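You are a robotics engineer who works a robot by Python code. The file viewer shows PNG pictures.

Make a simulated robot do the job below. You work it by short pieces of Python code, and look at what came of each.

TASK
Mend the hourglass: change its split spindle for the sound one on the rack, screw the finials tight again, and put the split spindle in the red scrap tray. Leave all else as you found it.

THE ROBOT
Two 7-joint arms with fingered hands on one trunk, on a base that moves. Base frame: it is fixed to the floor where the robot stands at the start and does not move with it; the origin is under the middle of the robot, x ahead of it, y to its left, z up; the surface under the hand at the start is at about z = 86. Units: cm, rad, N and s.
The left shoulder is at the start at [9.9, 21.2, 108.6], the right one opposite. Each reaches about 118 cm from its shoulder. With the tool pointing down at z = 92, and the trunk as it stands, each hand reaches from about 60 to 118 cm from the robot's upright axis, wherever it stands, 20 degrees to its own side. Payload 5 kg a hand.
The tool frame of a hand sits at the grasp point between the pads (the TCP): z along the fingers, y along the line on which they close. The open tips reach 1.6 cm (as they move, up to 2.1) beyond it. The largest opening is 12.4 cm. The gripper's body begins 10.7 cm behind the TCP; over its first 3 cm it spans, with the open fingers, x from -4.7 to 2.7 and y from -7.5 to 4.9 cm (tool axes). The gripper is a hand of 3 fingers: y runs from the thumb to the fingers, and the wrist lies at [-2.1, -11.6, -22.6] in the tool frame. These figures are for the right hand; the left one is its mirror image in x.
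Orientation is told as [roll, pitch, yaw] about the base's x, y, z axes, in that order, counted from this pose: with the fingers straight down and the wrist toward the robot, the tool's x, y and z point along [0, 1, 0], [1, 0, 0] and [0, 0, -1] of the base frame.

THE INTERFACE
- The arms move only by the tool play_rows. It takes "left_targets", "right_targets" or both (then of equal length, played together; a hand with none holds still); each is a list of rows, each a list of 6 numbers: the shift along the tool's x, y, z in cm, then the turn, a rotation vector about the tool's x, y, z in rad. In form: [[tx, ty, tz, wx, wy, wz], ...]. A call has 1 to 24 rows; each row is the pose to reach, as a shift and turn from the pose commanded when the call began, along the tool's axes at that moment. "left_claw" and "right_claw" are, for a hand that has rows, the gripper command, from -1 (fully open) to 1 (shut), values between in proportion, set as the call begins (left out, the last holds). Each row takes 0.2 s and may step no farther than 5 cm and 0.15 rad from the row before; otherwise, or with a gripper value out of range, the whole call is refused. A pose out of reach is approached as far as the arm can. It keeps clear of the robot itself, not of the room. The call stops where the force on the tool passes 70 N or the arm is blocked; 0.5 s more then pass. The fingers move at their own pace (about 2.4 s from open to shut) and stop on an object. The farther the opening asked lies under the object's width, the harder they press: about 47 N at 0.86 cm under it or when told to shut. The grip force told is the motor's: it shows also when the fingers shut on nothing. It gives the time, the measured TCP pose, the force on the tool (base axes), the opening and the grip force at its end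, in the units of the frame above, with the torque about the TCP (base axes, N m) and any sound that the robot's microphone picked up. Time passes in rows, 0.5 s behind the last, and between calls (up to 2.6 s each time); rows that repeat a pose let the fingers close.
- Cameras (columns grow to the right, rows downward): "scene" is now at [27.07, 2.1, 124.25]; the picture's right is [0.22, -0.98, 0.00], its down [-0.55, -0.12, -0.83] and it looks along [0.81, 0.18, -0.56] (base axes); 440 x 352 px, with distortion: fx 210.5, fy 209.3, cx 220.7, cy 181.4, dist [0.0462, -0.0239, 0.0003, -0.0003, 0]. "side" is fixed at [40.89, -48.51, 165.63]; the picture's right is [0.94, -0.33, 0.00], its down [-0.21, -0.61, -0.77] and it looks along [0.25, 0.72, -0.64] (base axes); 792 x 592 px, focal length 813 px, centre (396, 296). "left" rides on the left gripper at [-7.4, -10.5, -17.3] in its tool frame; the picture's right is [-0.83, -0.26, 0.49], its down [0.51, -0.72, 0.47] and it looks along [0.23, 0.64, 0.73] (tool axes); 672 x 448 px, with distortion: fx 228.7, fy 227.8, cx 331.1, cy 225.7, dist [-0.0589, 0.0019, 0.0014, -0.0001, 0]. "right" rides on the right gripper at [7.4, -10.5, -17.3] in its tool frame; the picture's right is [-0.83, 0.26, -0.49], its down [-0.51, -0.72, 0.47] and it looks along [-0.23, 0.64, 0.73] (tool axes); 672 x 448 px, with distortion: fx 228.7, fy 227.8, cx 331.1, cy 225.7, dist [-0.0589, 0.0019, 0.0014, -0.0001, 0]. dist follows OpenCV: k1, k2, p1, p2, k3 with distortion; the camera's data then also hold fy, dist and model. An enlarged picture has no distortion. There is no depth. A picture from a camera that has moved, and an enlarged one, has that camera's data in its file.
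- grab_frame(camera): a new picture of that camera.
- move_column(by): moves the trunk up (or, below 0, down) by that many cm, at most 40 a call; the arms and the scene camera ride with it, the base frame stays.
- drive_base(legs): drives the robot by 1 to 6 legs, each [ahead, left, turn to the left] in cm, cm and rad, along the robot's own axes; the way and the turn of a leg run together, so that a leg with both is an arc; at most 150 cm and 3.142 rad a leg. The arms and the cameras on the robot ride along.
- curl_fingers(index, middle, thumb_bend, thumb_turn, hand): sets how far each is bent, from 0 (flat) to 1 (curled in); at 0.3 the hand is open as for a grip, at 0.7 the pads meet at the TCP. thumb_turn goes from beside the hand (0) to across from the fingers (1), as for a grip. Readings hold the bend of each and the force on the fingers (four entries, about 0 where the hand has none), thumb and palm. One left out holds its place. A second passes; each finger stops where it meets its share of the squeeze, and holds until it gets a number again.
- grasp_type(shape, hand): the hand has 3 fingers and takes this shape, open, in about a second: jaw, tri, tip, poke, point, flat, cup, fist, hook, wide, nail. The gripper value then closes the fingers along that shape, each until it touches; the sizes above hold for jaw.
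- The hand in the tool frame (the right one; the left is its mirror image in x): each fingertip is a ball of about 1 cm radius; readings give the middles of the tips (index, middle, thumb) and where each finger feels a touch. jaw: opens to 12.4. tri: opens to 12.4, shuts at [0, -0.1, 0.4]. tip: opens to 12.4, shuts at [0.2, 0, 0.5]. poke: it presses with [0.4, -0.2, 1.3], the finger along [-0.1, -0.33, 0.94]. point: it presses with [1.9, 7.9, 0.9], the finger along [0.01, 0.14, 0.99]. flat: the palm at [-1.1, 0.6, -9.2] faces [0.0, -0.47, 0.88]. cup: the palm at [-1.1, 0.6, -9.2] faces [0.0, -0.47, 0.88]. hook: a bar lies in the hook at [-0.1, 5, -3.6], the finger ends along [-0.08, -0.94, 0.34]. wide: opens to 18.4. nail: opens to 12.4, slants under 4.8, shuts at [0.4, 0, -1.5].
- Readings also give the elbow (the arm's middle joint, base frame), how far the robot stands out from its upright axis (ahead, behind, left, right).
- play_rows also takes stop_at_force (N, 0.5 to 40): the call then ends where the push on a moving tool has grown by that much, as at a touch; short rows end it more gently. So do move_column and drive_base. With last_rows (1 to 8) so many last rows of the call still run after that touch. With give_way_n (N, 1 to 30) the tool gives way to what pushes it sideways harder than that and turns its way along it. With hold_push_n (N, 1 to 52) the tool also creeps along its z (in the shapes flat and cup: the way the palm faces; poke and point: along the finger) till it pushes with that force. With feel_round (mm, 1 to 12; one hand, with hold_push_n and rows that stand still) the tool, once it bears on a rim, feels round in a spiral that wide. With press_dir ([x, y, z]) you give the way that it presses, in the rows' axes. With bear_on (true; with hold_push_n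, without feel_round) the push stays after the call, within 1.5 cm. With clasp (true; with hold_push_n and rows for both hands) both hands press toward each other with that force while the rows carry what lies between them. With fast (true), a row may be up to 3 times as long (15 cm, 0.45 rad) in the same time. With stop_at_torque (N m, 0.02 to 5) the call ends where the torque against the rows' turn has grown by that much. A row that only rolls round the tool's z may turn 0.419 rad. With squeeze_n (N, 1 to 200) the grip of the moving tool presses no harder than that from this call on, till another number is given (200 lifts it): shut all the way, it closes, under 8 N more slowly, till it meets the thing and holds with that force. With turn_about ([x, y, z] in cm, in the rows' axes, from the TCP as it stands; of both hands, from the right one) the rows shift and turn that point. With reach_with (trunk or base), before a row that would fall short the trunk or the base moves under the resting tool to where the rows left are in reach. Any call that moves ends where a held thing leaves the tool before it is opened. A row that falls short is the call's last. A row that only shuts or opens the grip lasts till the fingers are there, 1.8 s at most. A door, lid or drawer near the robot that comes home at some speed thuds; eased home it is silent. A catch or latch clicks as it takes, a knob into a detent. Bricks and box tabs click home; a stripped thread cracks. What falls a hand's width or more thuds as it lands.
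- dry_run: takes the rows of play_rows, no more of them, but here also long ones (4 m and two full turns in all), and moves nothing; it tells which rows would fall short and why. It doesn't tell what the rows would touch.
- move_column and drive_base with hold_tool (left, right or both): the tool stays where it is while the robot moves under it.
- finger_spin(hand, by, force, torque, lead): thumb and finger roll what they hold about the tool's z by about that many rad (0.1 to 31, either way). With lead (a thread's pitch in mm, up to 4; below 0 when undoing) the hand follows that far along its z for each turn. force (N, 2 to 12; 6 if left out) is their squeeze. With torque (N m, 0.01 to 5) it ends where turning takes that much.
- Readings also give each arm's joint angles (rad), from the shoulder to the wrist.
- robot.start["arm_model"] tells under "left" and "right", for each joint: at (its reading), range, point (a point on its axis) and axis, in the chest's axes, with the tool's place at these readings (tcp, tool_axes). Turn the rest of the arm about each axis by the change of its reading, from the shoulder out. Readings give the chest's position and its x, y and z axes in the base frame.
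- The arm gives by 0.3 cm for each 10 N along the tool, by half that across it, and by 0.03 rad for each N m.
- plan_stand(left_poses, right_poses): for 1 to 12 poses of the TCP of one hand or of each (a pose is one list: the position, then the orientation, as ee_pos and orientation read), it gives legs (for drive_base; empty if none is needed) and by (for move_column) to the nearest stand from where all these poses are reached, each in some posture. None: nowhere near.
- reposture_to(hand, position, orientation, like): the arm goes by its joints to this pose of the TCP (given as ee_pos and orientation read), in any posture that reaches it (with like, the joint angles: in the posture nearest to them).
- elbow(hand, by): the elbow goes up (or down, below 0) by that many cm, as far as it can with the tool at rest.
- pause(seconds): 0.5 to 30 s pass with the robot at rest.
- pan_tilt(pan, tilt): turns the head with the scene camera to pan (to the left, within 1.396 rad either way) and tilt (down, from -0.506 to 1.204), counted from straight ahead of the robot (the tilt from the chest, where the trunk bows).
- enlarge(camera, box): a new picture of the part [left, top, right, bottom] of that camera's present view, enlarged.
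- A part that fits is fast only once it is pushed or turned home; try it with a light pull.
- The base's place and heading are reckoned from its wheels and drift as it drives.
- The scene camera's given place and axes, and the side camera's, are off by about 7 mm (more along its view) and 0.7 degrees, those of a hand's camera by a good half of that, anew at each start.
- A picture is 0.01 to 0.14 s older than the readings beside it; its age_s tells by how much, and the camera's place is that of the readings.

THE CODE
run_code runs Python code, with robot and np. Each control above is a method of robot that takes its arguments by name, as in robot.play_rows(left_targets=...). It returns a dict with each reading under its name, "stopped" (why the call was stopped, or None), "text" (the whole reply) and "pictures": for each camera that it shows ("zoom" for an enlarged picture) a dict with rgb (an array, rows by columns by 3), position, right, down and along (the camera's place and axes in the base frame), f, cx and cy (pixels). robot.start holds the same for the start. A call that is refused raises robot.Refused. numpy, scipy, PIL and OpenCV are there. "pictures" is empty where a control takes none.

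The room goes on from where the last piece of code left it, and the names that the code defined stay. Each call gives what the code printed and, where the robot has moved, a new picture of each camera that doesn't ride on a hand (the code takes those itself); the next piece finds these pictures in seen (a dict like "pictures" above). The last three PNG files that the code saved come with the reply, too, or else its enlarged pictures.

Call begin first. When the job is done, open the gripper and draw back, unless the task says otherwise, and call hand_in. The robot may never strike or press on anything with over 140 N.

Request:
begin()

```text
The code runs in /workdir/runs/start0.
clock: 0.0
left_ee_pos: [67.08, 31.34, 115.08]
left_orientation: [0.002, -0.001, 0.001]
left_wrist_force: [0.1, 0.0, -0.2]
left_ft_torque: [0.01, 0.06, 0.0]
left_gripper_width: 12.38
left_finger_force: 0.1
left_shape: jaw
left_bend: [0.3, 0.3, 0.3, 0.97]
left_finger forces: [0.0, 0.0, 0.0, 0.0, 0.1, 0.0]
left_fingertips: [[-0.79, 7.09, 0.49], [1.62, 7.1, 0.5], [-0.08, -7.15, 0.19]]
left_joint angles: [1.95, 0.916, -0.504, 2.011, 1.203, -2.011, 0.731]
left_elbow: [40.1, 58.26, 104.22]
right_ee_pos: [61.47, -32.11, 109.61]
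right_orientation: [-0.001, -0.001, 0.0]
right_wrist_force: [0.3, 0.1, 0.0]
right_ft_torque: [0.01, 0.0, 0.01]
right_gripper_width: 12.37
right_finger_force: 0.1
right_shape: jaw
right_bend: [0.3, 0.3, 0.3, 0.97]
right_finger forces: [0.1, 0.0, 0.0, 0.0, 0.0, 0.0]
right_fingertips: [[0.94, 7.12, 0.37], [-1.6, 7.05, 0.43], [0.03, -7.23, 0.21]]
right_joint angles: [1.815, 1.079, -0.469, 2.203, -1.85, 1.909, -2.318]
right_elbow: [33.62, -62.38, 102.53]
trunk travel left (down, up): [-27.5, 28.8]
robot x, y, heading: [0.07, -0.51, -0.001]
stands out: [76.6, 29.7, 67.8, 72.2]
chest position: [8.36, -0.04, 109.89]
chest axes: [[0.8074, 0.0, -0.59], [0.0, 1.0, 0.0], [0.59, 0.0, 0.8074]]
head pan, tilt: [0.222, 0.599]
at 0 s; pictures: scene, side
```

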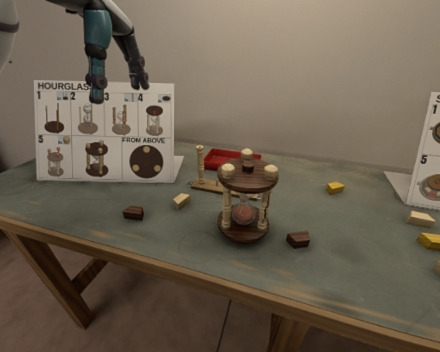

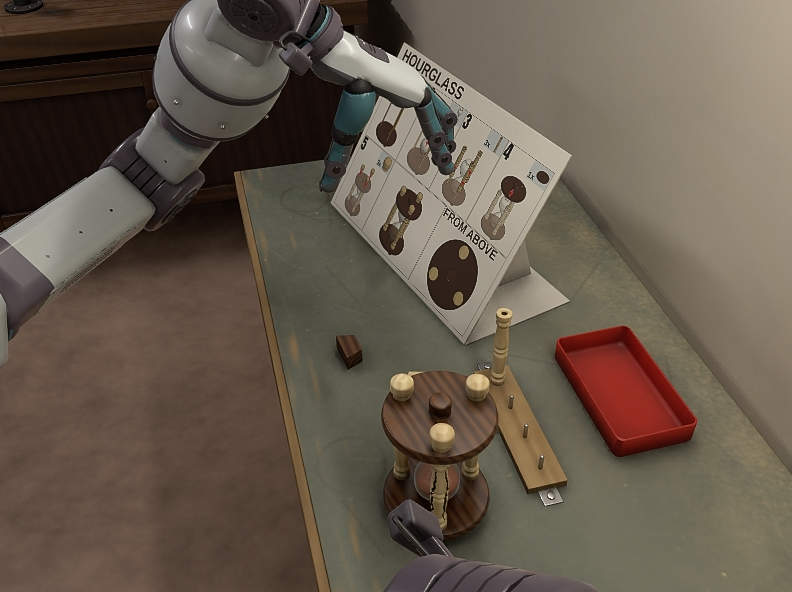

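```python
from PIL import Image
import os
def save(p,name):
    Image.fromarray(np.asarray(p['rgb']).astype(np.uint8)).save(name)
r=robot.enlarge(camera='scene',box=[25,70,185,195]); save(r['pictures']['zoom'],'a.png')
print(r['text'])
print({k:v for k,v in r['pictures']['zoom'].items() if k!='rgb'}, r['pictures']['zoom']['rgb'].shape)
r=robot.enlarge(camera='side',box=[340,290,600,560]); save(r['pictures']['zoom'],'b.png')
r=robot.enlarge(camera='scene',box=[180,130,320,260]); save(r['pictures']['zoom'],'c.png')
print(robot.start.keys())
print(robot.start['arm_model'])
```

```text
2.82 times; it has an f, cx and cy of its own
{'position': array([ 27.07,   2.1 , 124.25]), 'right': array([ 0.2198, -0.9755,  0.    ]), 'down': array([-0.5502, -0.124 , -0.8258]), 'along': array([ 0.8056,  0.1815, -0.564 ]), 'f': 593.4, 'cx': 539.5, 'cy': 312.1, 'age_s': 0.016} (351, 440, 3)
dict_keys(['stopped', 'text', 'clock', 'left_ee_pos', 'left_orientation', 'left_wrist_force', 'left_ft_torque', 'left_gripper_width', 'left_finger_force', 'left_shape', 'left_bend', 'left_finger forces', 'left_fingertips', 'left_joint angles', 'left_elbow', 'right_ee_pos', 'right_orientation', 'right_wrist_force', 'right_ft_torque', 'right_gripper_width', 'right_finger_force', 'right_shape', 'right_bend', 'right_finger forces', 'right_fingertips', 'right_joint angles', 'right_elbow', 'trunk travel left (down, up)', 'robot x, y, heading', 'stands out', 'chest position', 'chest axes', 'head pan, tilt', 'pictures', 'arm_model'])
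{'left': {'at': [1.94988, 0.91665, -0.50405, 2.01097, 1.20271, -2.0101, 0.73077], 'range': [[-1.15192, 2.96706], [-0.40143, 2.56563], [-2.56563, 2.56563], [0.03491, 2.51327], [-2.86234, 2.86234], [-2.00713, 2.00713], [-3.00197, 3.00197]], 'point': [[2.0, 12.79, 0.0], [2.0, 21.17, 0.0], [10.11, 32.56, 3.23], [29.16, 58.08, 14.2], [28.05, 51.68, 27.25], [21.69, 33.54, 50.32], [26.96, 33.54, 48.73]], 'axis': [[0.0, -1.0, 0.0], [-0.37, 0.0, 0.929], [-0.5652, -0.7936, -0.2251], [0.8243, -0.5327, -0.1916], [0.2118, 0.604, -0.7683], [-0.1932, -0.7447, -0.6388], [-0.9571, -0.0001, 0.2896]], 'slides': [False, False, False, False, False, False, False], 'tcp': [44.35, 31.4, 38.95], 'tool_axes': [[-0.0001, 1.0, -0.0001], [0.8073, 0.0001, 0.5901], [0.5901, 0.0, -0.8073]]}, 'right': {'at': [1.81497, 1.07931, -0.4688, 2.20173, -1.84987, 1.90939, -2.31762], 'range': [[-1.15192, 2.96706], [-0.40143, 2.56563], [-2.56563, 2.56563], [0.03491, 2.51327], [-2.86234, 2.86234], [-2.00713, 2.00713], [-3.00197, 3.00197]], 'point': [[2.0, -12.8, 0.0], [2.0, -21.17, 0.0], [8.57, -33.83, 1.64], [24.52, -62.58, 8.91], [24.34, -54.91, 21.31], [20.37, -34.12, 42.61], [25.64, -34.12, 41.02]], 'axis': [[0.0, -1.0, 0.0], [0.2418, 0.0, -0.9703], [0.458, -0.8816, 0.1141], [-0.8724, -0.421, 0.2483], [-0.1322, 0.6923, 0.7094], [-0.212, 0.6794, -0.7025], [0.9572, -0.0004, -0.2893]], 'slides': [False, False, False, False, False, False, False], 'tcp': [43.03, -31.99, 31.24], 'tool_axes': [[0.0004, 1.0, -0.0001], [0.8071, -0.0003, 0.5904], [0.5904, -0.0003, -0.8071]]}}
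at 0 s; pictures: a.png, b.png, c.png
```

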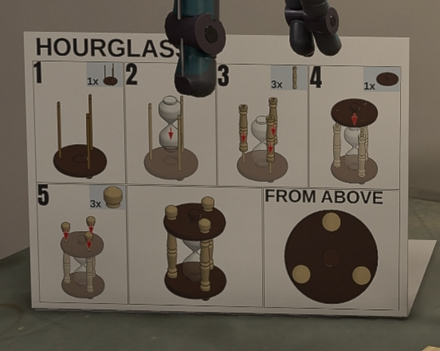

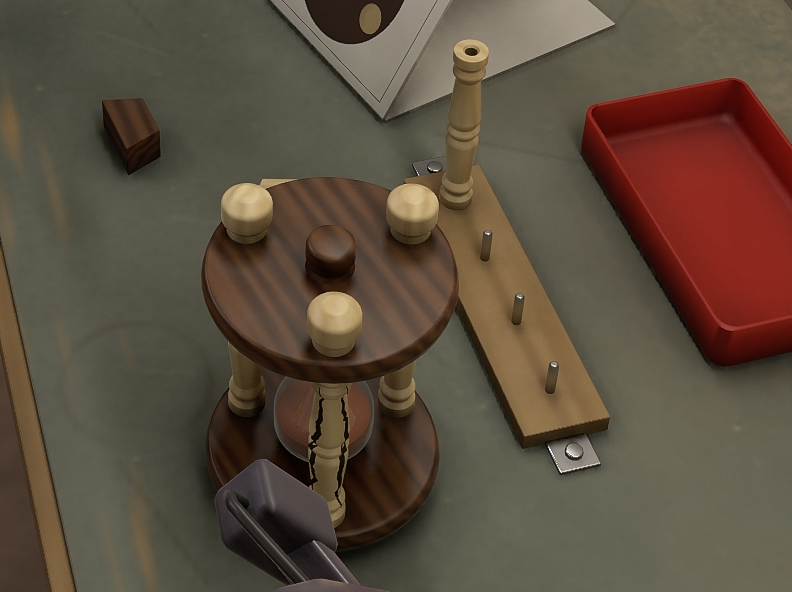

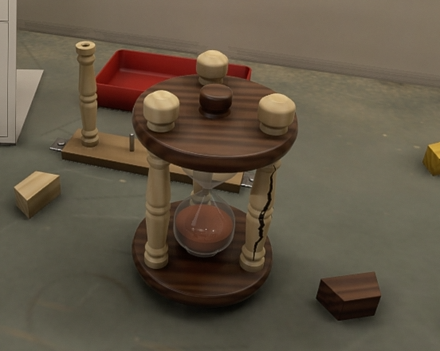

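```python
r=robot.enlarge(camera='side',box=[320,40,580,345]); save(r['pictures']['zoom'],'a.png')
r=robot.grab_frame(camera='left'); save(r['pictures']['left'],'b.png'); print(r['text'])
r=robot.grab_frame(camera='right'); save(r['pictures']['right'],'c.png'); print(r['text'])
print({k:v for k,v in r['pictures']['right'].items() if k!='rgb'})
print({k:v for k,v in robot.start['pictures']['scene'].items() if k!='rgb'})
print({k:v for k,v in robot.start['pictures']['side'].items() if k!='rgb'})
```

```text
taken
taken
{'position': array([ 51.01, -24.71, 126.99]), 'right': array([ 0.2618, -0.8296,  0.4933]), 'down': array([-0.7214, -0.5077, -0.4708]), 'along': array([ 0.641 , -0.2326, -0.7314]), 'f': 228.7, 'cx': 331.1, 'cy': 225.7, 'fy': 227.8, 'dist': array([-0.0589,  0.0019,  0.0014, -0.0001,  0.    ]), 'model': 'radial', 'age_s': 0.042}
{'position': array([ 27.07,   2.1 , 124.25]), 'right': array([ 0.2198, -0.9755,  0.    ]), 'down': array([-0.5502, -0.124 , -0.8258]), 'along': array([ 0.8056,  0.1815, -0.564 ]), 'f': 210.5, 'cx': 220.7, 'cy': 181.4, 'fy': 209.3, 'dist': array([ 0.0462, -0.0239,  0.0003, -0.0003,  0.    ]), 'model': 'radial', 'age_s': 0.016}
{'position': array([ 40.89, -48.51, 165.63]), 'right': array([ 0.9441, -0.3296,  0.    ]), 'down': array([-0.2116, -0.6062, -0.7666]), 'along': array([ 0.2527,  0.7238, -0.6421]), 'f': 813.3, 'cx': 396.0, 'cy': 296.0, 'age_s': 0.126}
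at 0 s; pictures: a.png, b.png, c.png
```

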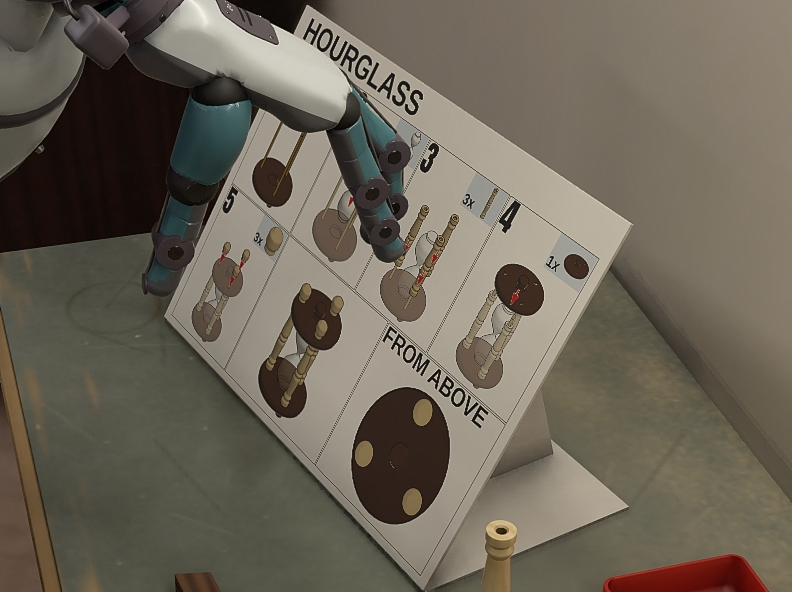

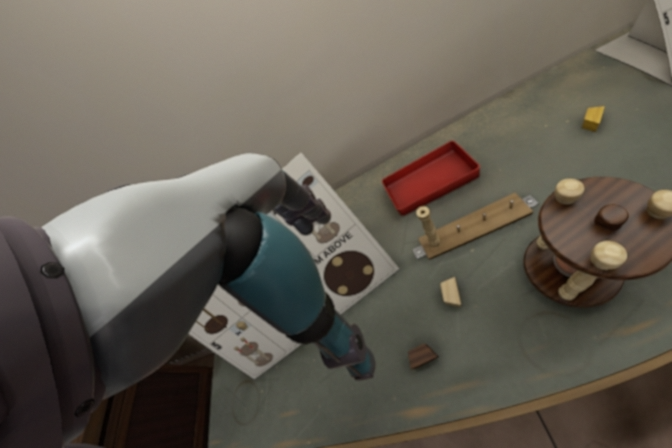

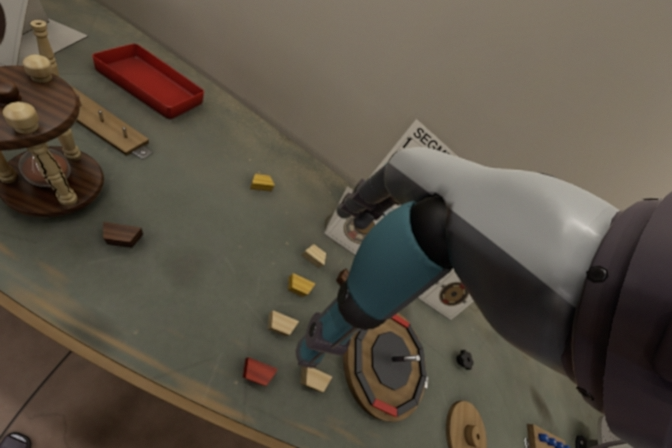

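```python
import cv2
from scipy.spatial.transform import Rotation as Rot
np.set_printoptions(precision=3,suppress=True)
def K(p): return np.array([[p['f'],0,p['cx']],[0,p.get('fy',p['f']),p['cy']],[0,0,1.]])
def ray(p,u,v):
    d=p.get('dist')
    if d is not None:
        x,y=cv2.undistortPointsIter(np.array([[[u,v]]],float),K(p),np.array(d,float),None,None,(3,100,1e-9))[0,0]
    else:
        x=(u-p['cx'])/p['f']; y=(v-p['cy'])/p.get('fy',p['f'])
    w=np.array(p['right'])*x+np.array(p['down'])*y+np.array(p['along'])
    return np.array(p['position'],float),w/np.linalg.norm(w)
def tri(*rs):
    A=np.zeros((3,3));b=np.zeros(3)
    for o,d in rs:
        M=np.eye(3)-np.outer(d,d);A+=M;b+=M@o
    X=np.linalg.solve(A,b)
    return X,[round(float(np.linalg.norm(np.cross(X-o,d))),3) for o,d in rs]
def onz(p,u,v,z):
    o,d=ray(p,u,v); return o+d*(z-o[2])/d[2]
def proj(p,X):
    X=np.atleast_2d(np.array(X,float))-np.array(p['position'])
    c=np.stack([X@np.array(p['right']),X@np.array(p['down']),X@np.array(p['along'])],1)
    d=p.get('dist')
    uv,_=cv2.projectPoints(c,np.zeros(3),np.zeros(3),K(p),np.array(d,float) if d is not None else np.zeros(5))
    return uv[:,0,:].squeeze()
def zoom(cam,box,name=None):
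    p=robot.enlarge(camera=cam,box=[int(round(b)) for b in box])['pictures']['zoom']
    if name: save(p,name)
    return p
def grab(cam,name=None):
    p=robot.grab_frame(camera=cam)['pictures'][cam]
    if name: save(p,name)
    return p
zs=zoom('side',[360,290,580,550],'a.png')
zl=zoom('left',[400,160,672,330],'b.png')
zc=zoom('scene',[185,135,295,250],'c.png')
for z in (zs,zl,zc): print(z['rgb'].shape,z['f'])
```

```text
(592, 792, 3) 1851.7
(448, 672, 3) 436.2
(351, 440, 3) 641.2
at 0 s; pictures: a.png, b.png, c.png
```

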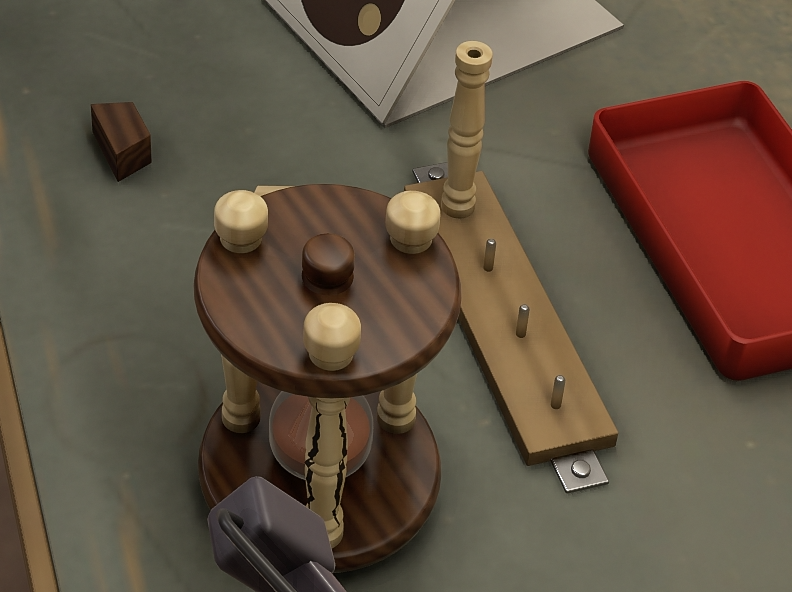

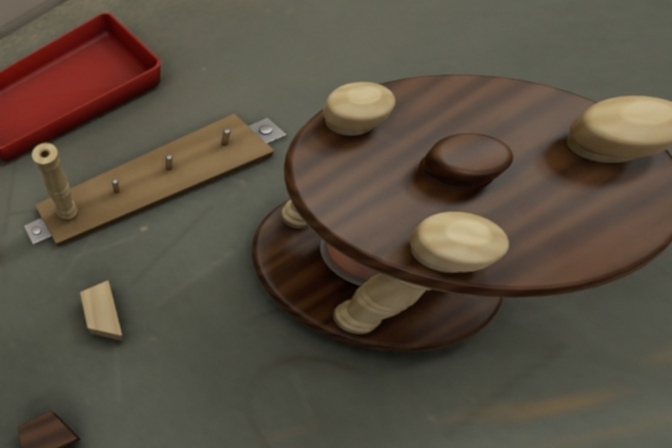

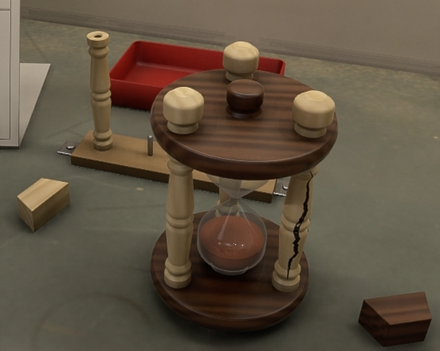

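```python
pts={'finL':[(241,207),(463,232),(183,97)],
'finF':[(414,208),(362,98),(241,50)],
'finR':[(332,321),(632,117),(314,101)],
'knob':[(328,251),(472,152),(245,90)],
'sptop':[(474,54),(45,154),(98,37)],
'pin1':[(491,241),(115,181),(150,136)],
}
for k,(a,b,c) in pts.items():
    print(k,tri(ray(zs,*a),ray(zl,*b),ray(zc,*c)), tri(ray(zs,*a),ray(zc,*c))[0],tri(ray(zs,*a),ray(zl,*b))[0])
for k,(a,b) in {'pin2':[(525,307),(169,156)],'pin3':[(560,378),(227,130)],'pin1b':[(489,269),(116,192)],'pin3b':[(556,407),(225,143)],'scr1':[(436,173),(37,230)],'scr2':[(581,468),(265,129)]}.items():
    print(k,tri(ray(zs,*a),ray(zl,*b)))
```

```text
finL (array([ 60.782,   7.917, 104.127]), [0.475, 0.378, 0.426]) [ 61.409   8.315 103.61 ] [ 60.795   7.606 104.034]
finF (array([ 68.317,   5.216, 104.028]), [0.423, 0.39, 0.434]) [ 68.967   5.581 103.582] [ 68.333   4.894 103.979]
finR (array([ 62.263,   0.101, 104.069]), [0.375, 0.357, 0.323]) [ 62.78    0.32  103.674] [ 62.246  -0.162 104.066]
knob (array([ 63.73 ,   4.402, 103.536]), [0.436, 0.396, 0.394]) [ 64.372   4.768 103.018] [ 63.737   4.102 103.567]
sptop (array([78.426, 19.225, 98.9  ]), [0.381, 0.362, 0.431]) [79.104 19.745 98.498] [78.508 19.007 98.752]
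pin1 (array([77.958, 14.207, 89.169]), [0.45, 0.441, 0.513]) [78.873 14.885 88.363] [77.975 13.886 89.237]
pin2 (array([77.573,  8.796, 89.376]), [0.32, 0.32])
pin3 (array([77.105,  3.768, 89.497]), [0.296, 0.296])
pin1b (array([78.072, 13.935, 86.819]), [0.386, 0.386])
pin3b (array([77.121,  3.697, 87.195]), [0.303, 0.303])
scr1 (array([78.692, 22.544, 86.182]), [0.395, 0.395])
scr2 (array([76.827,  0.186, 86.578]), [0.314, 0.314])
at 0 s; pictures: none, as the robot has not moved
```

```python
R0=np.array([[0,1,0],[1,0,0],[0,0,-1.]]).T
def Rm(o): return Rot.from_euler('xyz',o).as_matrix()@R0
def eul(R): return Rot.from_matrix(R@R0.T).as_euler('xyz')
S=dict(robot.start)
def upd(r):
    for k,v in r.items():
        if k not in('pictures',): S[k]=v
    return r
def pose(h): return np.array(S[h+'_ee_pos'],float),Rm(S[h+'_orientation'])
def mkrows(h,P,R,step=3.0,rstep=0.12,n=None):
    p0,Ra=pose(h)
    d=Ra.T@(np.array(P,float)-p0); w=Rot.from_matrix(Ra.T@R).as_rotvec()
    if n is None: n=max(1,int(np.ceil(max(np.linalg.norm(d)/step,np.linalg.norm(w)/rstep))))
    return [list(np.r_[d,w]*(i+1)/n) for i in range(n)]
def dry(h,P,o):
    rows=mkrows(h,P,Rm(o),n=4)
    return robot.dry_run(**{h+'_targets':rows})['text']
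for h,P,o in [('left',[62.3,0.1,103],[0,0,-0.33]),('left',[68.3,5.2,103],[0,0,-1.0]),('left',[60.8,7.9,103],[0,0,0.2]),('left',[62.3,0.1,118],[0,0,-0.33]),('left',[78.4,19.2,97],[0,0,-0.33]),('right',[63.7,4.4,103],[0,0,0.7]),('right',[60.8,7.9,103],[0,0,0.7])]:
    print(h,P,o,dry(h,P,o))
print(robot.plan_stand(left_poses=[[62.3,0.1,103,0,0,-0.33],[68.3,5.2,103,0,0,-1.0],[60.8,7.9,103,0,0,0.2],[62.3,0.1,118,0,0,-0.33],[78.4,19.2,97,0,0,-0.33],[60,20,88,0,0,0]],right_poses=[[63.7,4.4,103,0,0,0.7]]))
```

```text
left [62.3, 0.1, 103] [0, 0, -0.33] every row is in reach
left fingertips at the last pose, as now bent (base frame): [[68.7, -3.0, 102.7], [69.5, -0.6, 102.6], [55.4, 2.5, 102.9]]
left [68.3, 5.2, 103] [0, 0, -1.0] every row is in reach
left fingertips at the last pose, as now bent (base frame): [[71.3, -1.2, 102.7], [73.4, 0.1, 102.6], [64.4, 11.3, 102.9]]
left [60.8, 7.9, 103] [0, 0, 0.2] every row is in reach
left fingertips at the last pose, as now bent (base frame): [[67.9, 8.5, 102.7], [67.4, 10.9, 102.5], [53.7, 6.5, 102.9]]
left [62.3, 0.1, 118] [0, 0, -0.33] every row is in reach
left fingertips at the last pose, as now bent (base frame): [[68.7, -3.0, 117.7], [69.5, -0.6, 117.6], [55.5, 2.5, 117.9]]
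left [78.4, 19.2, 97] [0, 0, -0.33] every row is in reach
left fingertips at the last pose, as now bent (base frame): [[84.8, 16.1, 96.6], [85.6, 18.4, 96.5], [71.5, 21.6, 96.8]]
right [63.7, 4.4, 103] [0, 0, 0.7] every row is in reach
right fingertips at the last pose, as now bent (base frame): [[68.5, 9.8, 102.7], [70.2, 7.9, 102.6], [58.2, -0.1, 102.9]]
right [60.8, 7.9, 103] [0, 0, 0.7] every row is in reach
right fingertips at the last pose, as now bent (base frame): [[65.6, 13.3, 102.7], [67.3, 11.4, 102.6], [55.3, 3.4, 102.9]]
{'stopped': None, 'text': 'legs: []\nby: 0.0', 'legs': [], 'by': 0.0, 'pictures': {}}
at 0 s; pictures: scene, side
```

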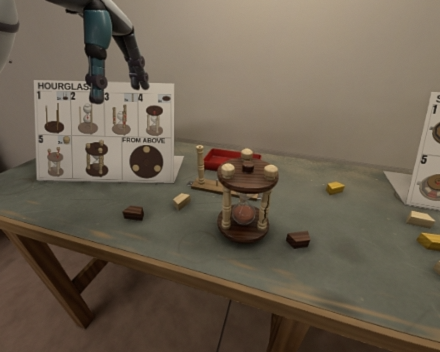

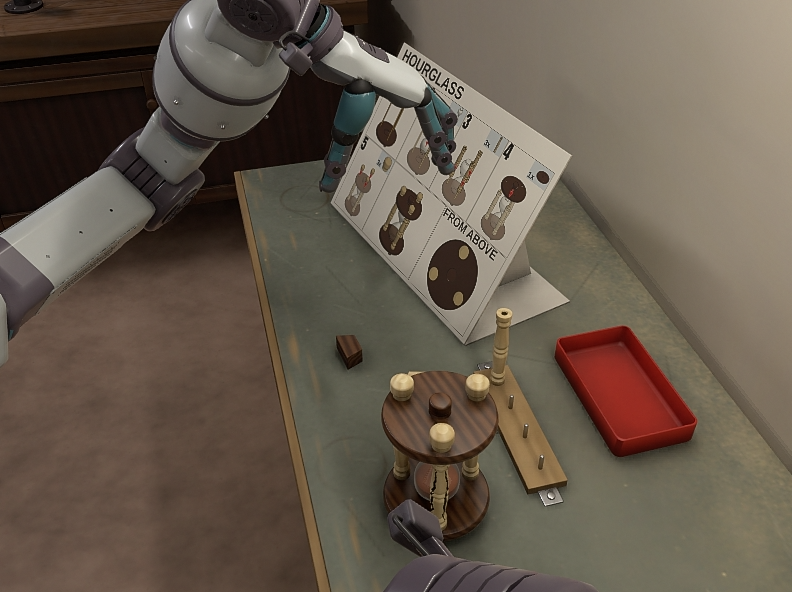

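```python
from scipy.optimize import least_squares, minimize
AM=robot.start['arm_model']
def fk(h,q,cp=None,cax=None,full=False):
    m=AM[h]; cp=np.array(S['chest position'] if cp is None else cp,float); C=np.array(S['chest axes'] if cax is None else cax,float).T
    R=np.eye(3);t=np.zeros(3);P=[]
    for i in range(7):
        a=np.array(m['axis'][i]);a=a/np.linalg.norm(a);p=np.array(m['point'][i])
        P.append(cp+C@(R@p+t))
        Ri=Rot.from_rotvec(a*(q[i]-m['at'][i])).as_matrix()
        t=R@(p-Ri@p)+t;R=R@Ri
    out=cp+C@(R@np.array(m['tcp'])+t),C@R@np.array(m['tool_axes']).T
    return (out+(np.array(P),)) if full else out
print(fk('left',S['left_joint angles']))
def margin(h,P,o,dx=0,dz=0):
    rg=np.array(AM[h]['range']);cp=np.array(S['chest position'])+[dx,0,dz];R=Rm(o)
    def eq(x):
        p,Rr=fk(h,x[:7],cp);return np.r_[(p-P)/30,Rot.from_matrix(R.T@Rr).as_rotvec()]
    x0=np.r_[AM[h]['at'],0]
    r=minimize(lambda x:-x[7],x0,method='SLSQP',constraints=[{'type':'eq','fun':eq},{'type':'ineq','fun':lambda x:np.r_[x[:7]-rg[:,0]-x[7],rg[:,1]-x[:7]-x[7]]}],options={'maxiter':60})
    return round(r.x[7],2)
L=[('left',[62.3,0.1,103],[0,0,-0.33]),('left',[68.3,5.2,103],[0,0,-0.8]),('left',[60.8,7.9,103],[0,0,0.2]),('left',[62.3,0.1,116],[0,0,-0.33]),('left',[78.4,19.2,97],[0,0,-0.33]),('left',[60,20,88],[0,0,0]),('right',[63.7,4.4,103],[0,0,0.7])]
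for dx,dz in [(0,0),(-12,0),(-20,0),(0,12),(-12,10)]:
    print(dx,dz,[margin(h,np.array(P),o,dx,dz) for h,P,o in L])
```

```text
(array([ 67.135,  31.335, 115.169]), array([[ 0.   ,  1.   , -0.001],
       [ 1.   , -0.   ,  0.   ],
       [ 0.   , -0.001, -1.   ]]))
0 0 [np.float64(0.3), np.float64(0.49), np.float64(0.22), np.float64(0.41), np.float64(0.61), np.float64(0.07), np.float64(0.41)]
-12 0 [np.float64(0.59), np.float64(0.74), np.float64(0.42), np.float64(0.47), np.float64(0.78), np.float64(0.37), np.float64(0.45)]
-20 0 [np.float64(0.64), np.float64(0.74), np.float64(0.47), np.float64(0.51), np.float64(0.8), np.float64(0.59), np.float64(0.28)]
0 12 [np.float64(0.23), np.float64(0.42), np.float64(0.15), np.float64(0.31), np.float64(0.58), np.float64(0.1), np.float64(0.34)]
-12 10 [np.float64(0.53), np.float64(0.76), np.float64(0.44), np.float64(0.57), np.float64(0.9), np.float64(0.39), np.float64(0.53)]
at 0 s; pictures: none, as the robot has not moved
```

```python
r=upd(robot.drive_base(legs=[[-12,0,0]])); print(r['stopped'],r['robot x, y, heading'])
r=upd(robot.pan_tilt(pan=0.12,tilt=0.5))
r=upd(robot.grasp_type(shape='tip',hand='left')); print(r['text'])
grab('left','a.png')
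```

```text
None [-11.98, 0.09, 0.003]
clock: 3.9
left_ee_pos: [54.77, 31.65, 115.07]
left_orientation: [0.0, 0.0, 0.002]
left_wrist_force: [-1.0, 0.5, -0.6]
left_ft_torque: [0.0, 0.0, 0.0]
left_gripper_width: 11.66
left_finger_force: 0.1
left_shape: tip
left_bend: [0.31, 0.92, 0.3, 0.97]
left_finger forces: [0.0, 0.0, 0.0, 0.1, 0.0, 0.0]
left_fingertips: [[0.08, 7.01, 0.29], [1.34, -0.38, -5.49], [-0.08, -7.15, 0.19]]
left_joint angles: [1.95, 0.916, -0.504, 2.011, 1.203, -2.011, 0.731]
left_elbow: [27.79, 58.15, 104.13]
right_ee_pos: [49.42, -31.8, 109.62]
right_orientation: [-0.001, -0.002, 0.004]
right_wrist_force: [-0.3, 0.8, -0.4]
right_ft_torque: [-0.01, 0.0, -0.01]
right_gripper_width: 12.36
right_finger_force: 0.0
right_shape: jaw
right_bend: [0.3, 0.3, 0.3, 0.97]
right_finger forces: [0.1, 0.0, 0.0, 0.0, 0.1, 0.0]
right_fingertips: [[0.94, 7.12, 0.37], [-1.6, 7.05, 0.43], [0.03, -7.23, 0.21]]
right_joint angles: [1.815, 1.079, -0.469, 2.201, -1.85, 1.909, -2.318]
right_elbow: [21.49, -62.53, 102.66]
trunk travel left (down, up): [-27.5, 28.9]
robot x, y, heading: [-12.0, 0.09, 0.003]
stands out: [75.4, 29.7, 67.8, 72.2]
chest position: [-3.82, 0.03, 109.76]
chest axes: [[0.8074, 0.0026, -0.59], [-0.0033, 1.0, 0.0], [0.59, 0.0019, 0.8074]]
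head pan, tilt: [0.119, 0.501]
at 4 s; pictures: scene, side, a.png
```

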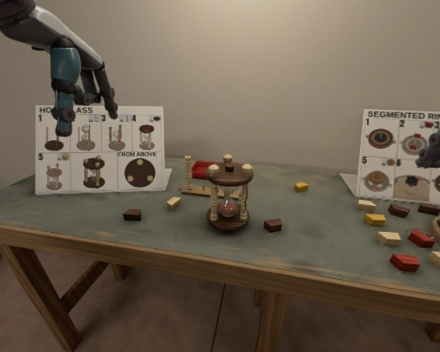

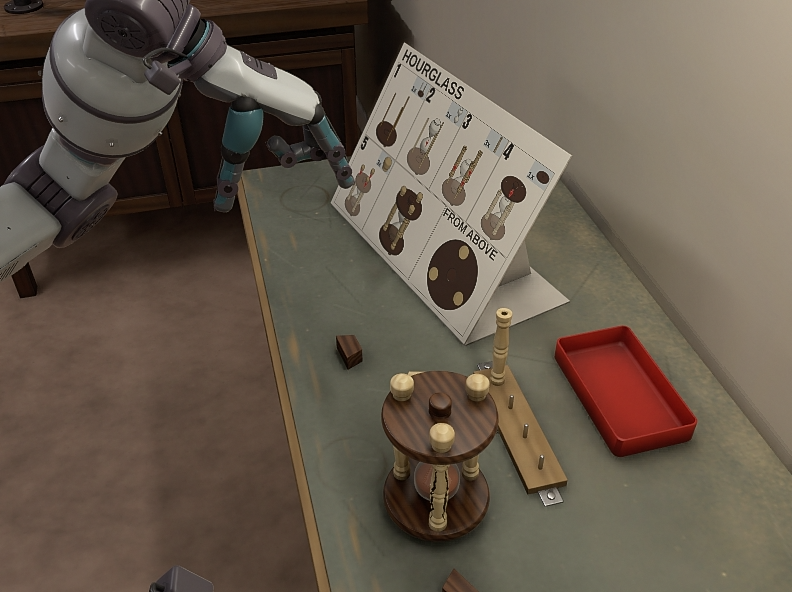

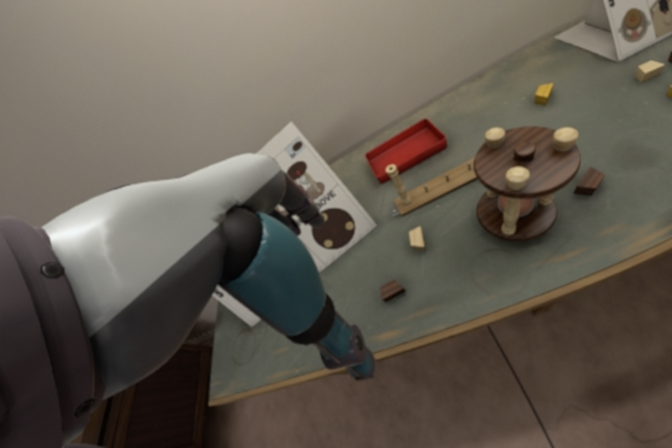

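```python
def go(h,P,o,step=3.0,rstep=0.12,**kw):
    R=Rm(o) if np.ndim(o)==1 else o
    for it in range(6):
        rows=mkrows(h,P,R,step,rstep)
        r=upd(robot.play_rows(**{h+'_targets':rows[:24]},**kw))
        if len(rows)<=24 or r['stopped']: break
    if r['stopped']: print('STOPPED',r['stopped'])
    return r
def st(h):
    print(h,'pos',S[h+'_ee_pos'],'ori',S[h+'_orientation'],'F',S[h+'_wrist_force'],'T',S[h+'_ft_torque'],'w',S[h+'_gripper_width'],'ff',S[h+'_finger_force'],'tips',S[h+'_fingertips'],'q',S[h+'_joint angles'])
CAL=[]
def shot(h):
    p=grab(h); p['tool']=pose(h); p['cam']=h; return p
r=upd(robot.play_rows(left_targets=[[0,0,0,0,0,0]]*2,left_claw=0.0)); st('left')
for P,o in [([56,18,114],[0,0,0]),([60,10,113],[0,0,0.35]),([62,6,112],[0,0,-0.1]),([62,4,112],[0,0,-0.6]),([62,8,113],[0,0,-1.0])]:
    go('left',P,o); st('left'); CAL.append(shot('left'))
Image.fromarray(np.vstack([np.hstack([CAL[1]['rgb'],CAL[2]['rgb']]),np.hstack([CAL[3]['rgb'],CAL[4]['rgb']])])).save('a.png')
print(S['chest position'],S['left_elbow'])
```

```text
left pos [54.77, 31.65, 115.07] ori [0.0, 0.0, 0.002] F [0.6, -0.3, 0.7] T [0.0, 0.02, 0.01] w 6.04 ff 0.1 tips [[0.04, 4.02, 0.41], [1.25, -0.42, -5.68], [0.02, -4.04, 0.33]] q [1.95, 0.916, -0.504, 2.011, 1.203, -2.011, 0.731]
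left pos [56.01, 17.92, 114.01] ori [0.003, -0.001, 0.003] F [0.3, 0.2, 0.0] T [0.02, 0.01, -0.02] w 6.1 ff 0.1 tips [[0.04, 4.02, 0.41], [1.25, -0.42, -5.68], [0.02, -4.04, 0.33]] q [2.334, 0.866, -1.063, 2.035, 1.318, -1.803, 1.054]
left pos [60.19, 9.98, 112.92] ori [0.001, 0.002, 0.352] F [0.1, -0.2, 0.7] T [-0.01, 0.0, 0.0] w 6.1 ff 0.0 tips [[0.04, 4.02, 0.41], [1.25, -0.42, -5.68], [0.02, -4.04, 0.33]] q [2.56, 0.667, -1.403, 1.909, 1.309, -1.838, 1.487]
left pos [61.92, 6.04, 112.19] ori [-0.004, -0.002, -0.102] F [-0.3, 0.0, 0.9] T [0.02, 0.01, -0.01] w 6.1 ff 0.1 tips [[0.04, 4.02, 0.41], [1.25, -0.42, -5.68], [0.02, -4.04, 0.33]] q [2.471, 0.674, -1.34, 1.881, 1.319, -1.59, 1.082]
left pos [61.87, 4.11, 111.96] ori [-0.001, 0.001, -0.605] F [0.1, -0.1, 0.3] T [0.02, -0.01, -0.03] w 6.1 ff 0.0 tips [[0.04, 4.02, 0.41], [1.25, -0.42, -5.68], [0.02, -4.04, 0.33]] q [2.405, 0.691, -1.265, 1.82, 1.494, -1.398, 0.56]
left pos [61.94, 8.09, 113.03] ori [0.006, -0.002, -0.995] F [0.7, 0.0, 0.3] T [-0.02, 0.0, -0.01] w 6.1 ff 0.1 tips [[0.04, 4.02, 0.41], [1.25, -0.42, -5.68], [0.02, -4.04, 0.33]] q [2.33, 0.738, -1.169, 1.724, 1.721, -1.386, 0.047]
[-4.04, 0.02, 109.99] [34.91, 50.95, 115.04]
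at 14 s; pictures: scene, side, a.png
```

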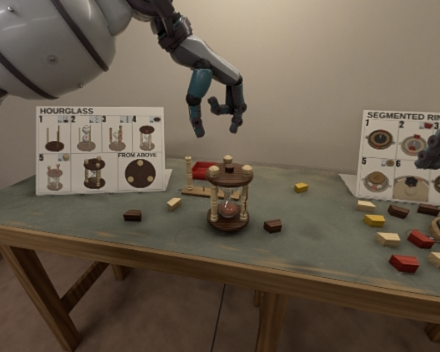

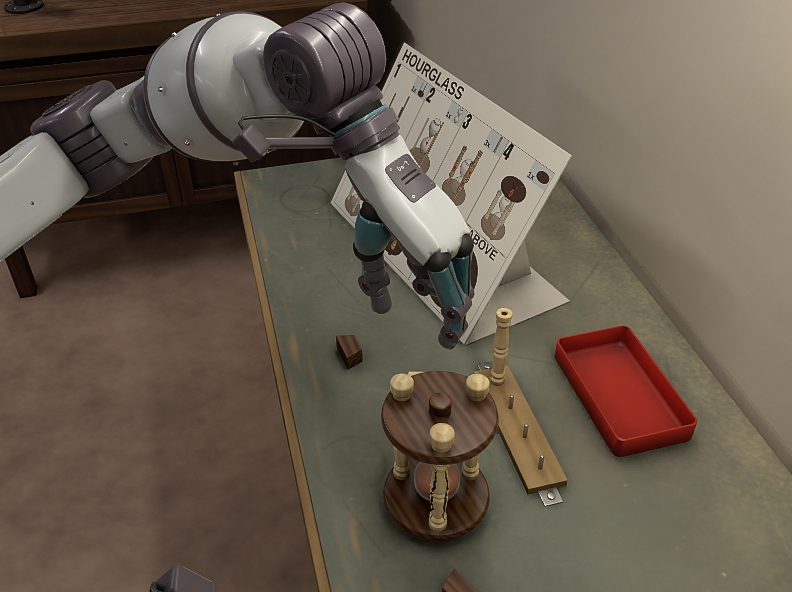

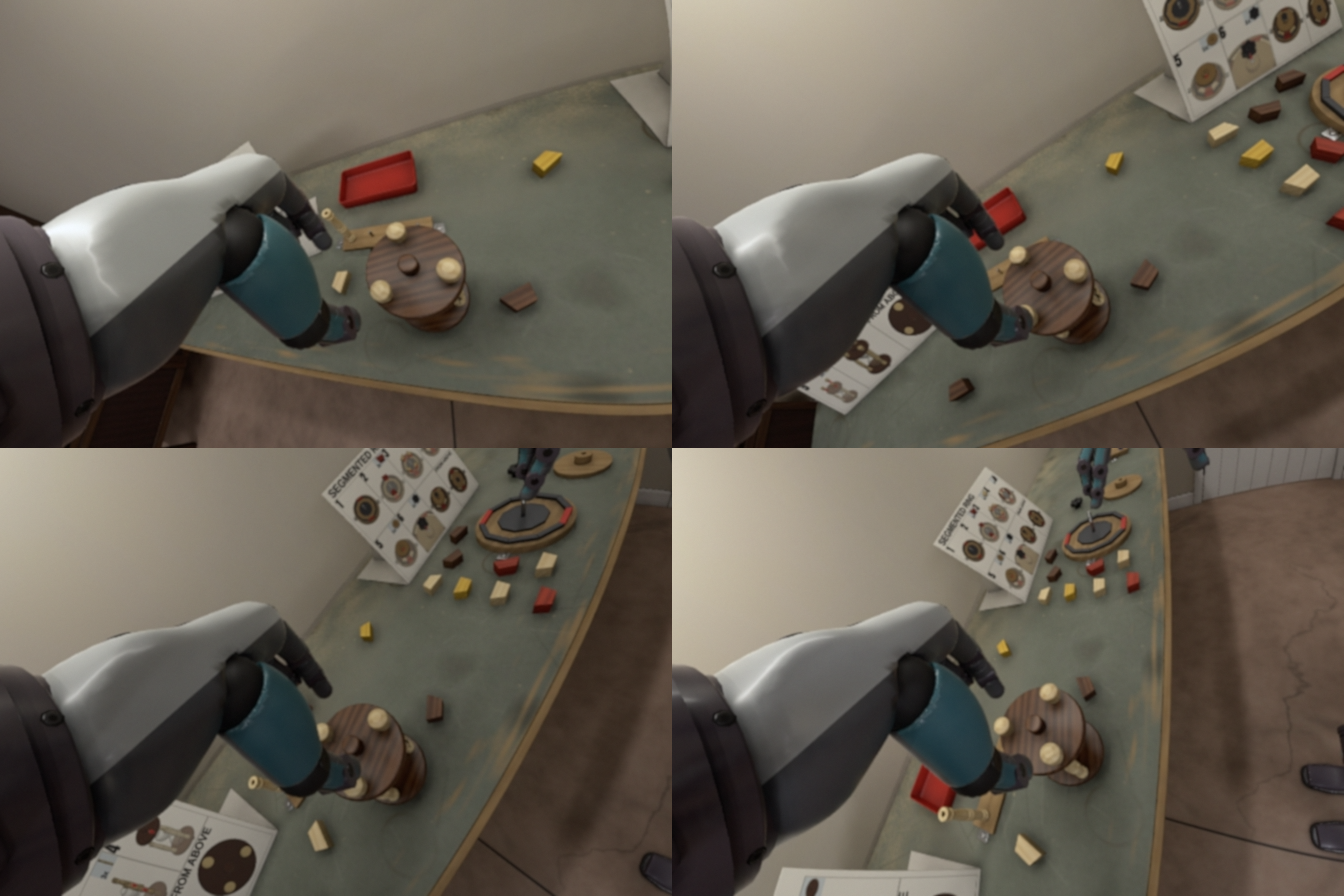

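```python
CMD={h:list(pose(h)) for h in('left','right')}
ERR={'left':[],'right':[]}
def rows_to(h,P,R,step,rstep,n=None):
    p0,Ra=CMD[h]
    d=Ra.T@(np.array(P,float)-p0); w=Rot.from_matrix(Ra.T@R).as_rotvec()
    if n is None: n=max(1,int(np.ceil(max(np.linalg.norm(d)/step,np.linalg.norm(w)/rstep))))
    return [list(np.r_[d,w]*(i+1)/n) for i in range(n)]
def resync(h): CMD[h]=list(pose(h)); ERR[h]=[]
def play(h,rows,**kw):
    r=upd(robot.play_rows(**{h+'_targets':[list(map(float,x)) for x in rows]},**kw))
    p0,Ra=CMD[h]; l=np.array(rows[-1],float)
    if r['stopped'] or any(k in kw for k in('hold_push_n','give_way_n')):
        if r['stopped']: print('STOPPED',r['stopped'])
        resync(h)
    else:
        CMD[h]=[p0+Ra@l[:3],Ra@Rot.from_rotvec(l[3:]).as_matrix()]
        p,R=pose(h); ERR[h].append(np.r_[p-CMD[h][0],Rot.from_matrix(R@CMD[h][1].T).as_rotvec()])
    return r
def fix(h):
    e=np.mean(ERR[h],0); CMD[h]=[CMD[h][0]+e[:3],Rot.from_rotvec(e[3:]).as_matrix()@CMD[h][1]]; ERR[h]=[x-e for x in ERR[h]]; return e
def go(h,P,o=None,step=3.0,rstep=0.12,hold=1,**kw):
    R=CMD[h][1] if o is None else (Rm(o) if np.ndim(o)==1 else o)
    for it in range(8):
        rows=rows_to(h,P,R,step,rstep)
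        last=len(rows)<=24-hold
        r=play(h,rows+[rows[-1]]*hold if last else rows[:23],**kw)
        if last or r['stopped']: break
    return r
def shot(h):
    p=grab(h); p['tool']=pose(h); p['cmd']=list(CMD[h]); p['cam']=h; return p
CAL=[]
for P,o in [([58,12,112],[0,0,-1.0]),([58,12,112],[0.25,0,-0.7]),([58,12,112],[-0.25,0,-0.4]),([58,11,111],[0,-0.3,-0.3]),([60,11,111],[0,0.2,-0.1]),([60,12,110],[0,0,0.2]),([62,12,110],[0,0,0.6]),([62,12,116],[0.2,-0.2,0.3]),([57,4,110],[0,0,0.0]),([55,0,110],[0,0,-0.4]),([66,6,110],[0,0,-0.4]),([60,8,110],[0,0,-0.2])]:
    go('left',P,o); CAL.append(shot('left')); print(ERR['left'][-1],S['left_joint angles'],S['chest position'])
print(np.mean(ERR['left'],0),np.std(ERR['left'],0))
```

```text
[-0.04  -0.33  -0.1    0.002  0.002 -0.002] [2.334, 0.848, -1.162, 1.834, 1.775, -1.386, 0.049] [-3.99, -0.05, 109.53]
[ 0.07  -0.28   0.05  -0.001  0.006 -0.004] [2.431, 0.829, -1.251, 1.995, 1.431, -1.47, 0.396] [-3.98, -0.02, 109.53]
[ 0.13  -0.1    0.1    0.     0.005 -0.002] [2.325, 0.909, -1.171, 1.929, 1.602, -1.361, 0.745] [-3.87, 0.13, 109.79]
[ 0.17  -0.27   0.04  -0.002  0.002  0.003] [2.361, 0.932, -1.246, 2.185, 1.133, -1.342, 0.991] [-3.9, 0.04, 109.61]
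[ 0.04  -0.18   0.06  -0.002  0.003 -0.002] [2.438, 0.714, -1.302, 1.815, 1.477, -1.7, 0.981] [-3.99, 0.03, 109.96]
[-0.07  -0.19  -0.01  -0.002  0.005 -0.003] [2.471, 0.749, -1.361, 1.97, 1.271, -1.74, 1.337] [-4.04, -0.08, 109.91]
[ 0.21  -0.14  -0.07  -0.002  0.002  0.   ] [2.587, 0.648, -1.524, 1.868, 1.302, -1.876, 1.696] [-3.91, 0.02, 109.62]
[ 0.13  -0.15  -0.01   0.     0.009 -0.003] [2.688, 0.623, -1.559, 1.904, 1.175, -1.857, 1.365] [-3.82, -0.0, 109.89]
[-0.03  -0.14  -0.07   0.007  0.006 -0.006] [2.564, 0.66, -1.445, 2.002, 1.351, -1.62, 1.314] [-3.78, 0.03, 109.76]
[ 0.15  -0.15  -0.05   0.003  0.006 -0.005] [2.499, 0.661, -1.368, 2.011, 1.424, -1.452, 0.977] [-3.81, 0.03, 109.76]
[ 0.1   -0.25  -0.04  -0.003  0.012 -0.005] [2.463, 0.682, -1.389, 1.758, 1.433, -1.375, 0.707] [-3.75, 0.12, 109.51]
[ 0.18  -0.3   -0.1   -0.003  0.003 -0.003] [2.503, 0.757, -1.414, 1.953, 1.37, -1.478, 1.007] [-3.92, -0.09, 110.11]
[ 0.087 -0.207 -0.017 -0.     0.005 -0.003] [0.089 0.072 0.064 0.003 0.003 0.002]
at 30 s; pictures: scene, side
```

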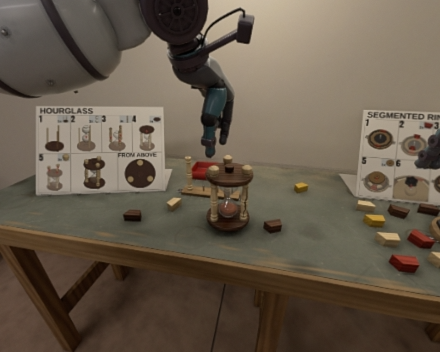

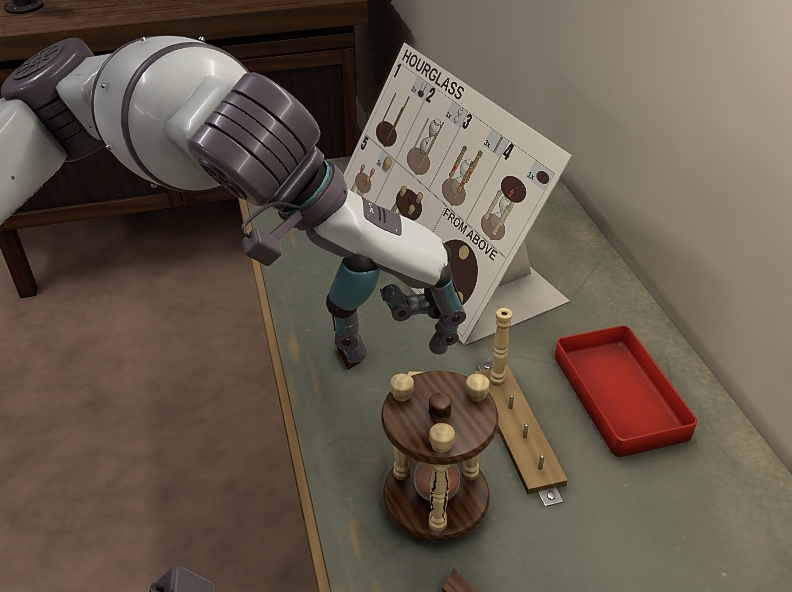

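```python
e=fix('left')
for p in CAL: p['cmd']=[p['cmd'][0]+e[:3],Rot.from_rotvec(e[3:]).as_matrix()@p['cmd'][1]]
def camR(p): return np.array([p['right'],p['down'],p['along']],float).T
# nominal mount
ts=[p['tool'][1].T@(np.array(p['position'])-p['tool'][0]) for p in CAL]; Rs=[p['tool'][1].T@camR(p) for p in CAL]
print(np.mean(ts,0),np.std(ts,0))
def feats(CAL,handmask):
    sift=cv2.SIFT_create(contrastThreshold=0.01)
    gx,gy=np.meshgrid(np.arange(45,105,0.08),np.arange(-50,45,0.08))
    G=np.c_[gx.ravel(),gy.ravel(),np.full(gx.size,86.)]
    F=[]
    for p in CAL:
        c=(G-p['position'])@camR(p); x=c[:,0]/c[:,2];y=c[:,1]/c[:,2];r2=x*x+y*y;k1,k2,p1,p2,_=p['dist']
        s=1+k1*r2+k2*r2*r2
        u=p['f']*(x*s+2*p1*x*y+p2*(r2+2*x*x))+p['cx'];v=p['fy']*(y*s+p1*(r2+2*y*y)+2*p2*x*y)+p['cy']
        bad=(c[:,2]<1)|(r2>4.5);u[bad]=-99
        u=u.reshape(gx.shape).astype('f4');v=v.reshape(gx.shape).astype('f4')
        im=cv2.remap(cv2.cvtColor(p['rgb'],cv2.COLOR_RGB2GRAY),u,v,cv2.INTER_CUBIC)
        m=cv2.erode(cv2.remap(handmask,u,v,cv2.INTER_NEAREST),np.ones((15,15),'u1'))
        kp,de=sift.detectAndCompute(im,m)
        xy=np.array([k.pt for k in kp]);W=np.c_[45+xy[:,0]*0.08,-50+xy[:,1]*0.08,np.full(len(xy),86.)]
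        F.append((W,de,proj(p,W),np.array([k.size for k in kp])))
    return F
hm=np.full((448,672),255,'u1');cv2.fillPoly(hm,[np.array([[0,205],[240,140],[290,150],[345,245],[320,270],[375,305],[365,350],[290,360],[215,310],[70,448],[0,448]])],0)
F=feats(CAL,hm); print([len(f[0]) for f in F])
def tracks(CAL,F):
    par={}
    def find(a):
        while par.setdefault(a,a)!=a: a=par[a]
        return a
    bf=cv2.BFMatcher()
    for i in range(len(F)):
        for j in range(i):
            for m,n in bf.knnMatch(F[i][1],F[j][1],k=2):
                if m.distance<0.7*n.distance and np.linalg.norm(F[i][0][m.queryIdx]-F[j][0][m.trainIdx])<2.0 and F[i][3][m.queryIdx]<22:
                    par[find((i,m.queryIdx))]=find((j,m.trainIdx))
    T={}
    for a in list(par): T.setdefault(find(a),[]).append(a)
    return [[(i,F[i][2][k]) for i,k in t] for t in T.values() if len(t)>=4 and len({i for i,k in t})==len(t)]
TR=tracks(CAL,F);print(len(TR),sum(map(len,TR)))
```

```text
[ -7.265 -10.46  -17.358] [0.059 0.103 0.05 ]
[243, 322, 212, 306, 327, 251, 277, 324, 317, 239, 264, 290]
72 384
at 30 s; pictures: none, as the robot has not moved
```

```python
def BA(CAL,TR,t0,Rc0,sp=0.05,sr=0.002):
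    n=len(CAL)
    I=np.array([i for t in TR for i,u in t]);J=np.array([j for j,t in enumerate(TR) for _ in t]);U=np.array([u for t in TR for i,u in t],float)
    N=cv2.undistortPointsIter(U[:,None,:],K(CAL[0]),np.array(CAL[0]['dist']),None,None,(3,100,1e-9))[:,0]
    X0=np.array([tri(*[ray(CAL[i],*u) for i,u in t])[0] for t in TR])
    Pt=np.array([p['cmd'][0] for p in CAL]);Rt=np.array([p['cmd'][1] for p in CAL])
    def res(x):
        t=t0+x[:3];Rc=Rot.from_rotvec(x[3:6]).as_matrix()@Rc0
        D=x[6:6+6*n].reshape(n,6);X=x[6+6*n:].reshape(-1,3)
        R=Rot.from_rotvec(D[:,3:]).as_matrix()@Rt;P=Pt+D[:,:3]+R@t;RC=R@Rc
        c=np.einsum('nij,ni->nj',RC[I],X[J]-P[I])
        e=(c[:,:2]/c[:,2:]-N)*228/0.3
        e=e*np.sqrt(2*np.log1p(e*e/2+1e-12)/(e*e+2e-12))
        return np.r_[e.ravel(),(D[:,:3]/sp).ravel(),(D[:,3:]/sr).ravel(),x[:3]/0.4,x[3:6]/0.007]
    r=least_squares(res,np.r_[np.zeros(6+6*n),X0.ravel()],x_scale='jac',max_nfev=60)
    C=np.linalg.pinv(r.jac.T@r.jac)
    print('mount',r.x[:6],'sd',np.sqrt(np.diag(C))[:6],'rms',np.sqrt(np.mean(r.fun[:2*len(I)]**2)))
    D=r.x[6:6+6*n].reshape(n,6);print(D)
    return t0+r.x[:3],Rot.from_rotvec(r.x[3:6]).as_matrix()@Rc0,D,r.x[6+6*n:].reshape(-1,3)
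t0=np.mean(ts,0);Rc0=Rot.from_matrix(np.array(Rs)).mean().as_matrix()
tL,RcL,D,X=BA(CAL,TR,t0,Rc0)
print(tL); print(np.sort(X[:,2]))
print(np.array([np.r_[p['tool'][0]-p['cmd'][0],Rot.from_matrix(p['tool'][1]@p['cmd'][1].T).as_rotvec()] for p in CAL]))
```

```text
mount [ 0.429  0.53   0.432  0.     0.001 -0.002] sd [0.079 0.082 0.127 0.002 0.002 0.003] rms 1.1110511603900144
[[ 0.018 -0.011  0.022 -0.001 -0.002 -0.002]
 [-0.025 -0.003 -0.023  0.     0.002 -0.002]
 [ 0.022  0.058  0.03   0.002 -0.001  0.001]
 [ 0.05  -0.034 -0.019 -0.003 -0.001  0.004]
 [-0.033 -0.046  0.012 -0.002 -0.001  0.002]
 [-0.057  0.056  0.054 -0.002  0.    -0.001]
 [ 0.052 -0.03   0.005 -0.001 -0.003  0.001]
 [-0.042  0.036 -0.011  0.001  0.003  0.003]
 [-0.027  0.036 -0.048  0.006  0.    -0.002]
 [-0.035  0.01  -0.003  0.003  0.001 -0.002]
 [-0.004 -0.059 -0.034 -0.002  0.005 -0.003]
 [ 0.081 -0.014  0.014 -0.001 -0.004  0.001]]
[ -6.836  -9.93  -16.926]
[ 83.765  85.453  85.712  85.852  85.966  85.981  86.011  86.013  86.056
  86.067  86.114  86.118  86.138  86.163  86.192  86.22   86.222  86.299
  86.314  86.385  86.562  86.611  86.684  86.704  86.808  86.81   86.893
  86.897  87.008  87.065  87.092  87.108  87.142  87.25   87.25   87.375
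  87.412  87.51   87.627  87.675  87.679  87.703  87.752  87.776  87.788
  87.843  87.993  88.165  88.177  88.201  88.202  88.264  88.277  88.301
  88.453  88.551  88.577  88.665  88.669  88.684  88.768  88.789  89.07
  89.253  89.333  90.522  91.233  91.291  92.286 101.947 102.713 104.07 ]
[[-0.127 -0.123 -0.083  0.002 -0.003  0.001]
 [-0.017 -0.073  0.067 -0.001  0.001 -0.001]
 [ 0.043  0.107  0.117  0.     0.     0.001]
 [ 0.083 -0.063  0.057 -0.002 -0.003  0.006]
 [-0.047  0.027  0.077 -0.002 -0.002  0.001]
 [-0.157  0.017  0.007 -0.002 -0.    -0.   ]
 [ 0.123  0.067 -0.053 -0.002 -0.003  0.003]
 [ 0.043  0.057  0.007  0.001  0.003 -0.001]
 [-0.117  0.067 -0.053  0.007  0.001 -0.003]
 [ 0.063  0.057 -0.033  0.003  0.001 -0.002]
 [ 0.013 -0.043 -0.023 -0.002  0.007 -0.002]
 [ 0.093 -0.093 -0.083 -0.002 -0.003 -0.   ]]
at 30 s; pictures: none, as the robot has not moved
```

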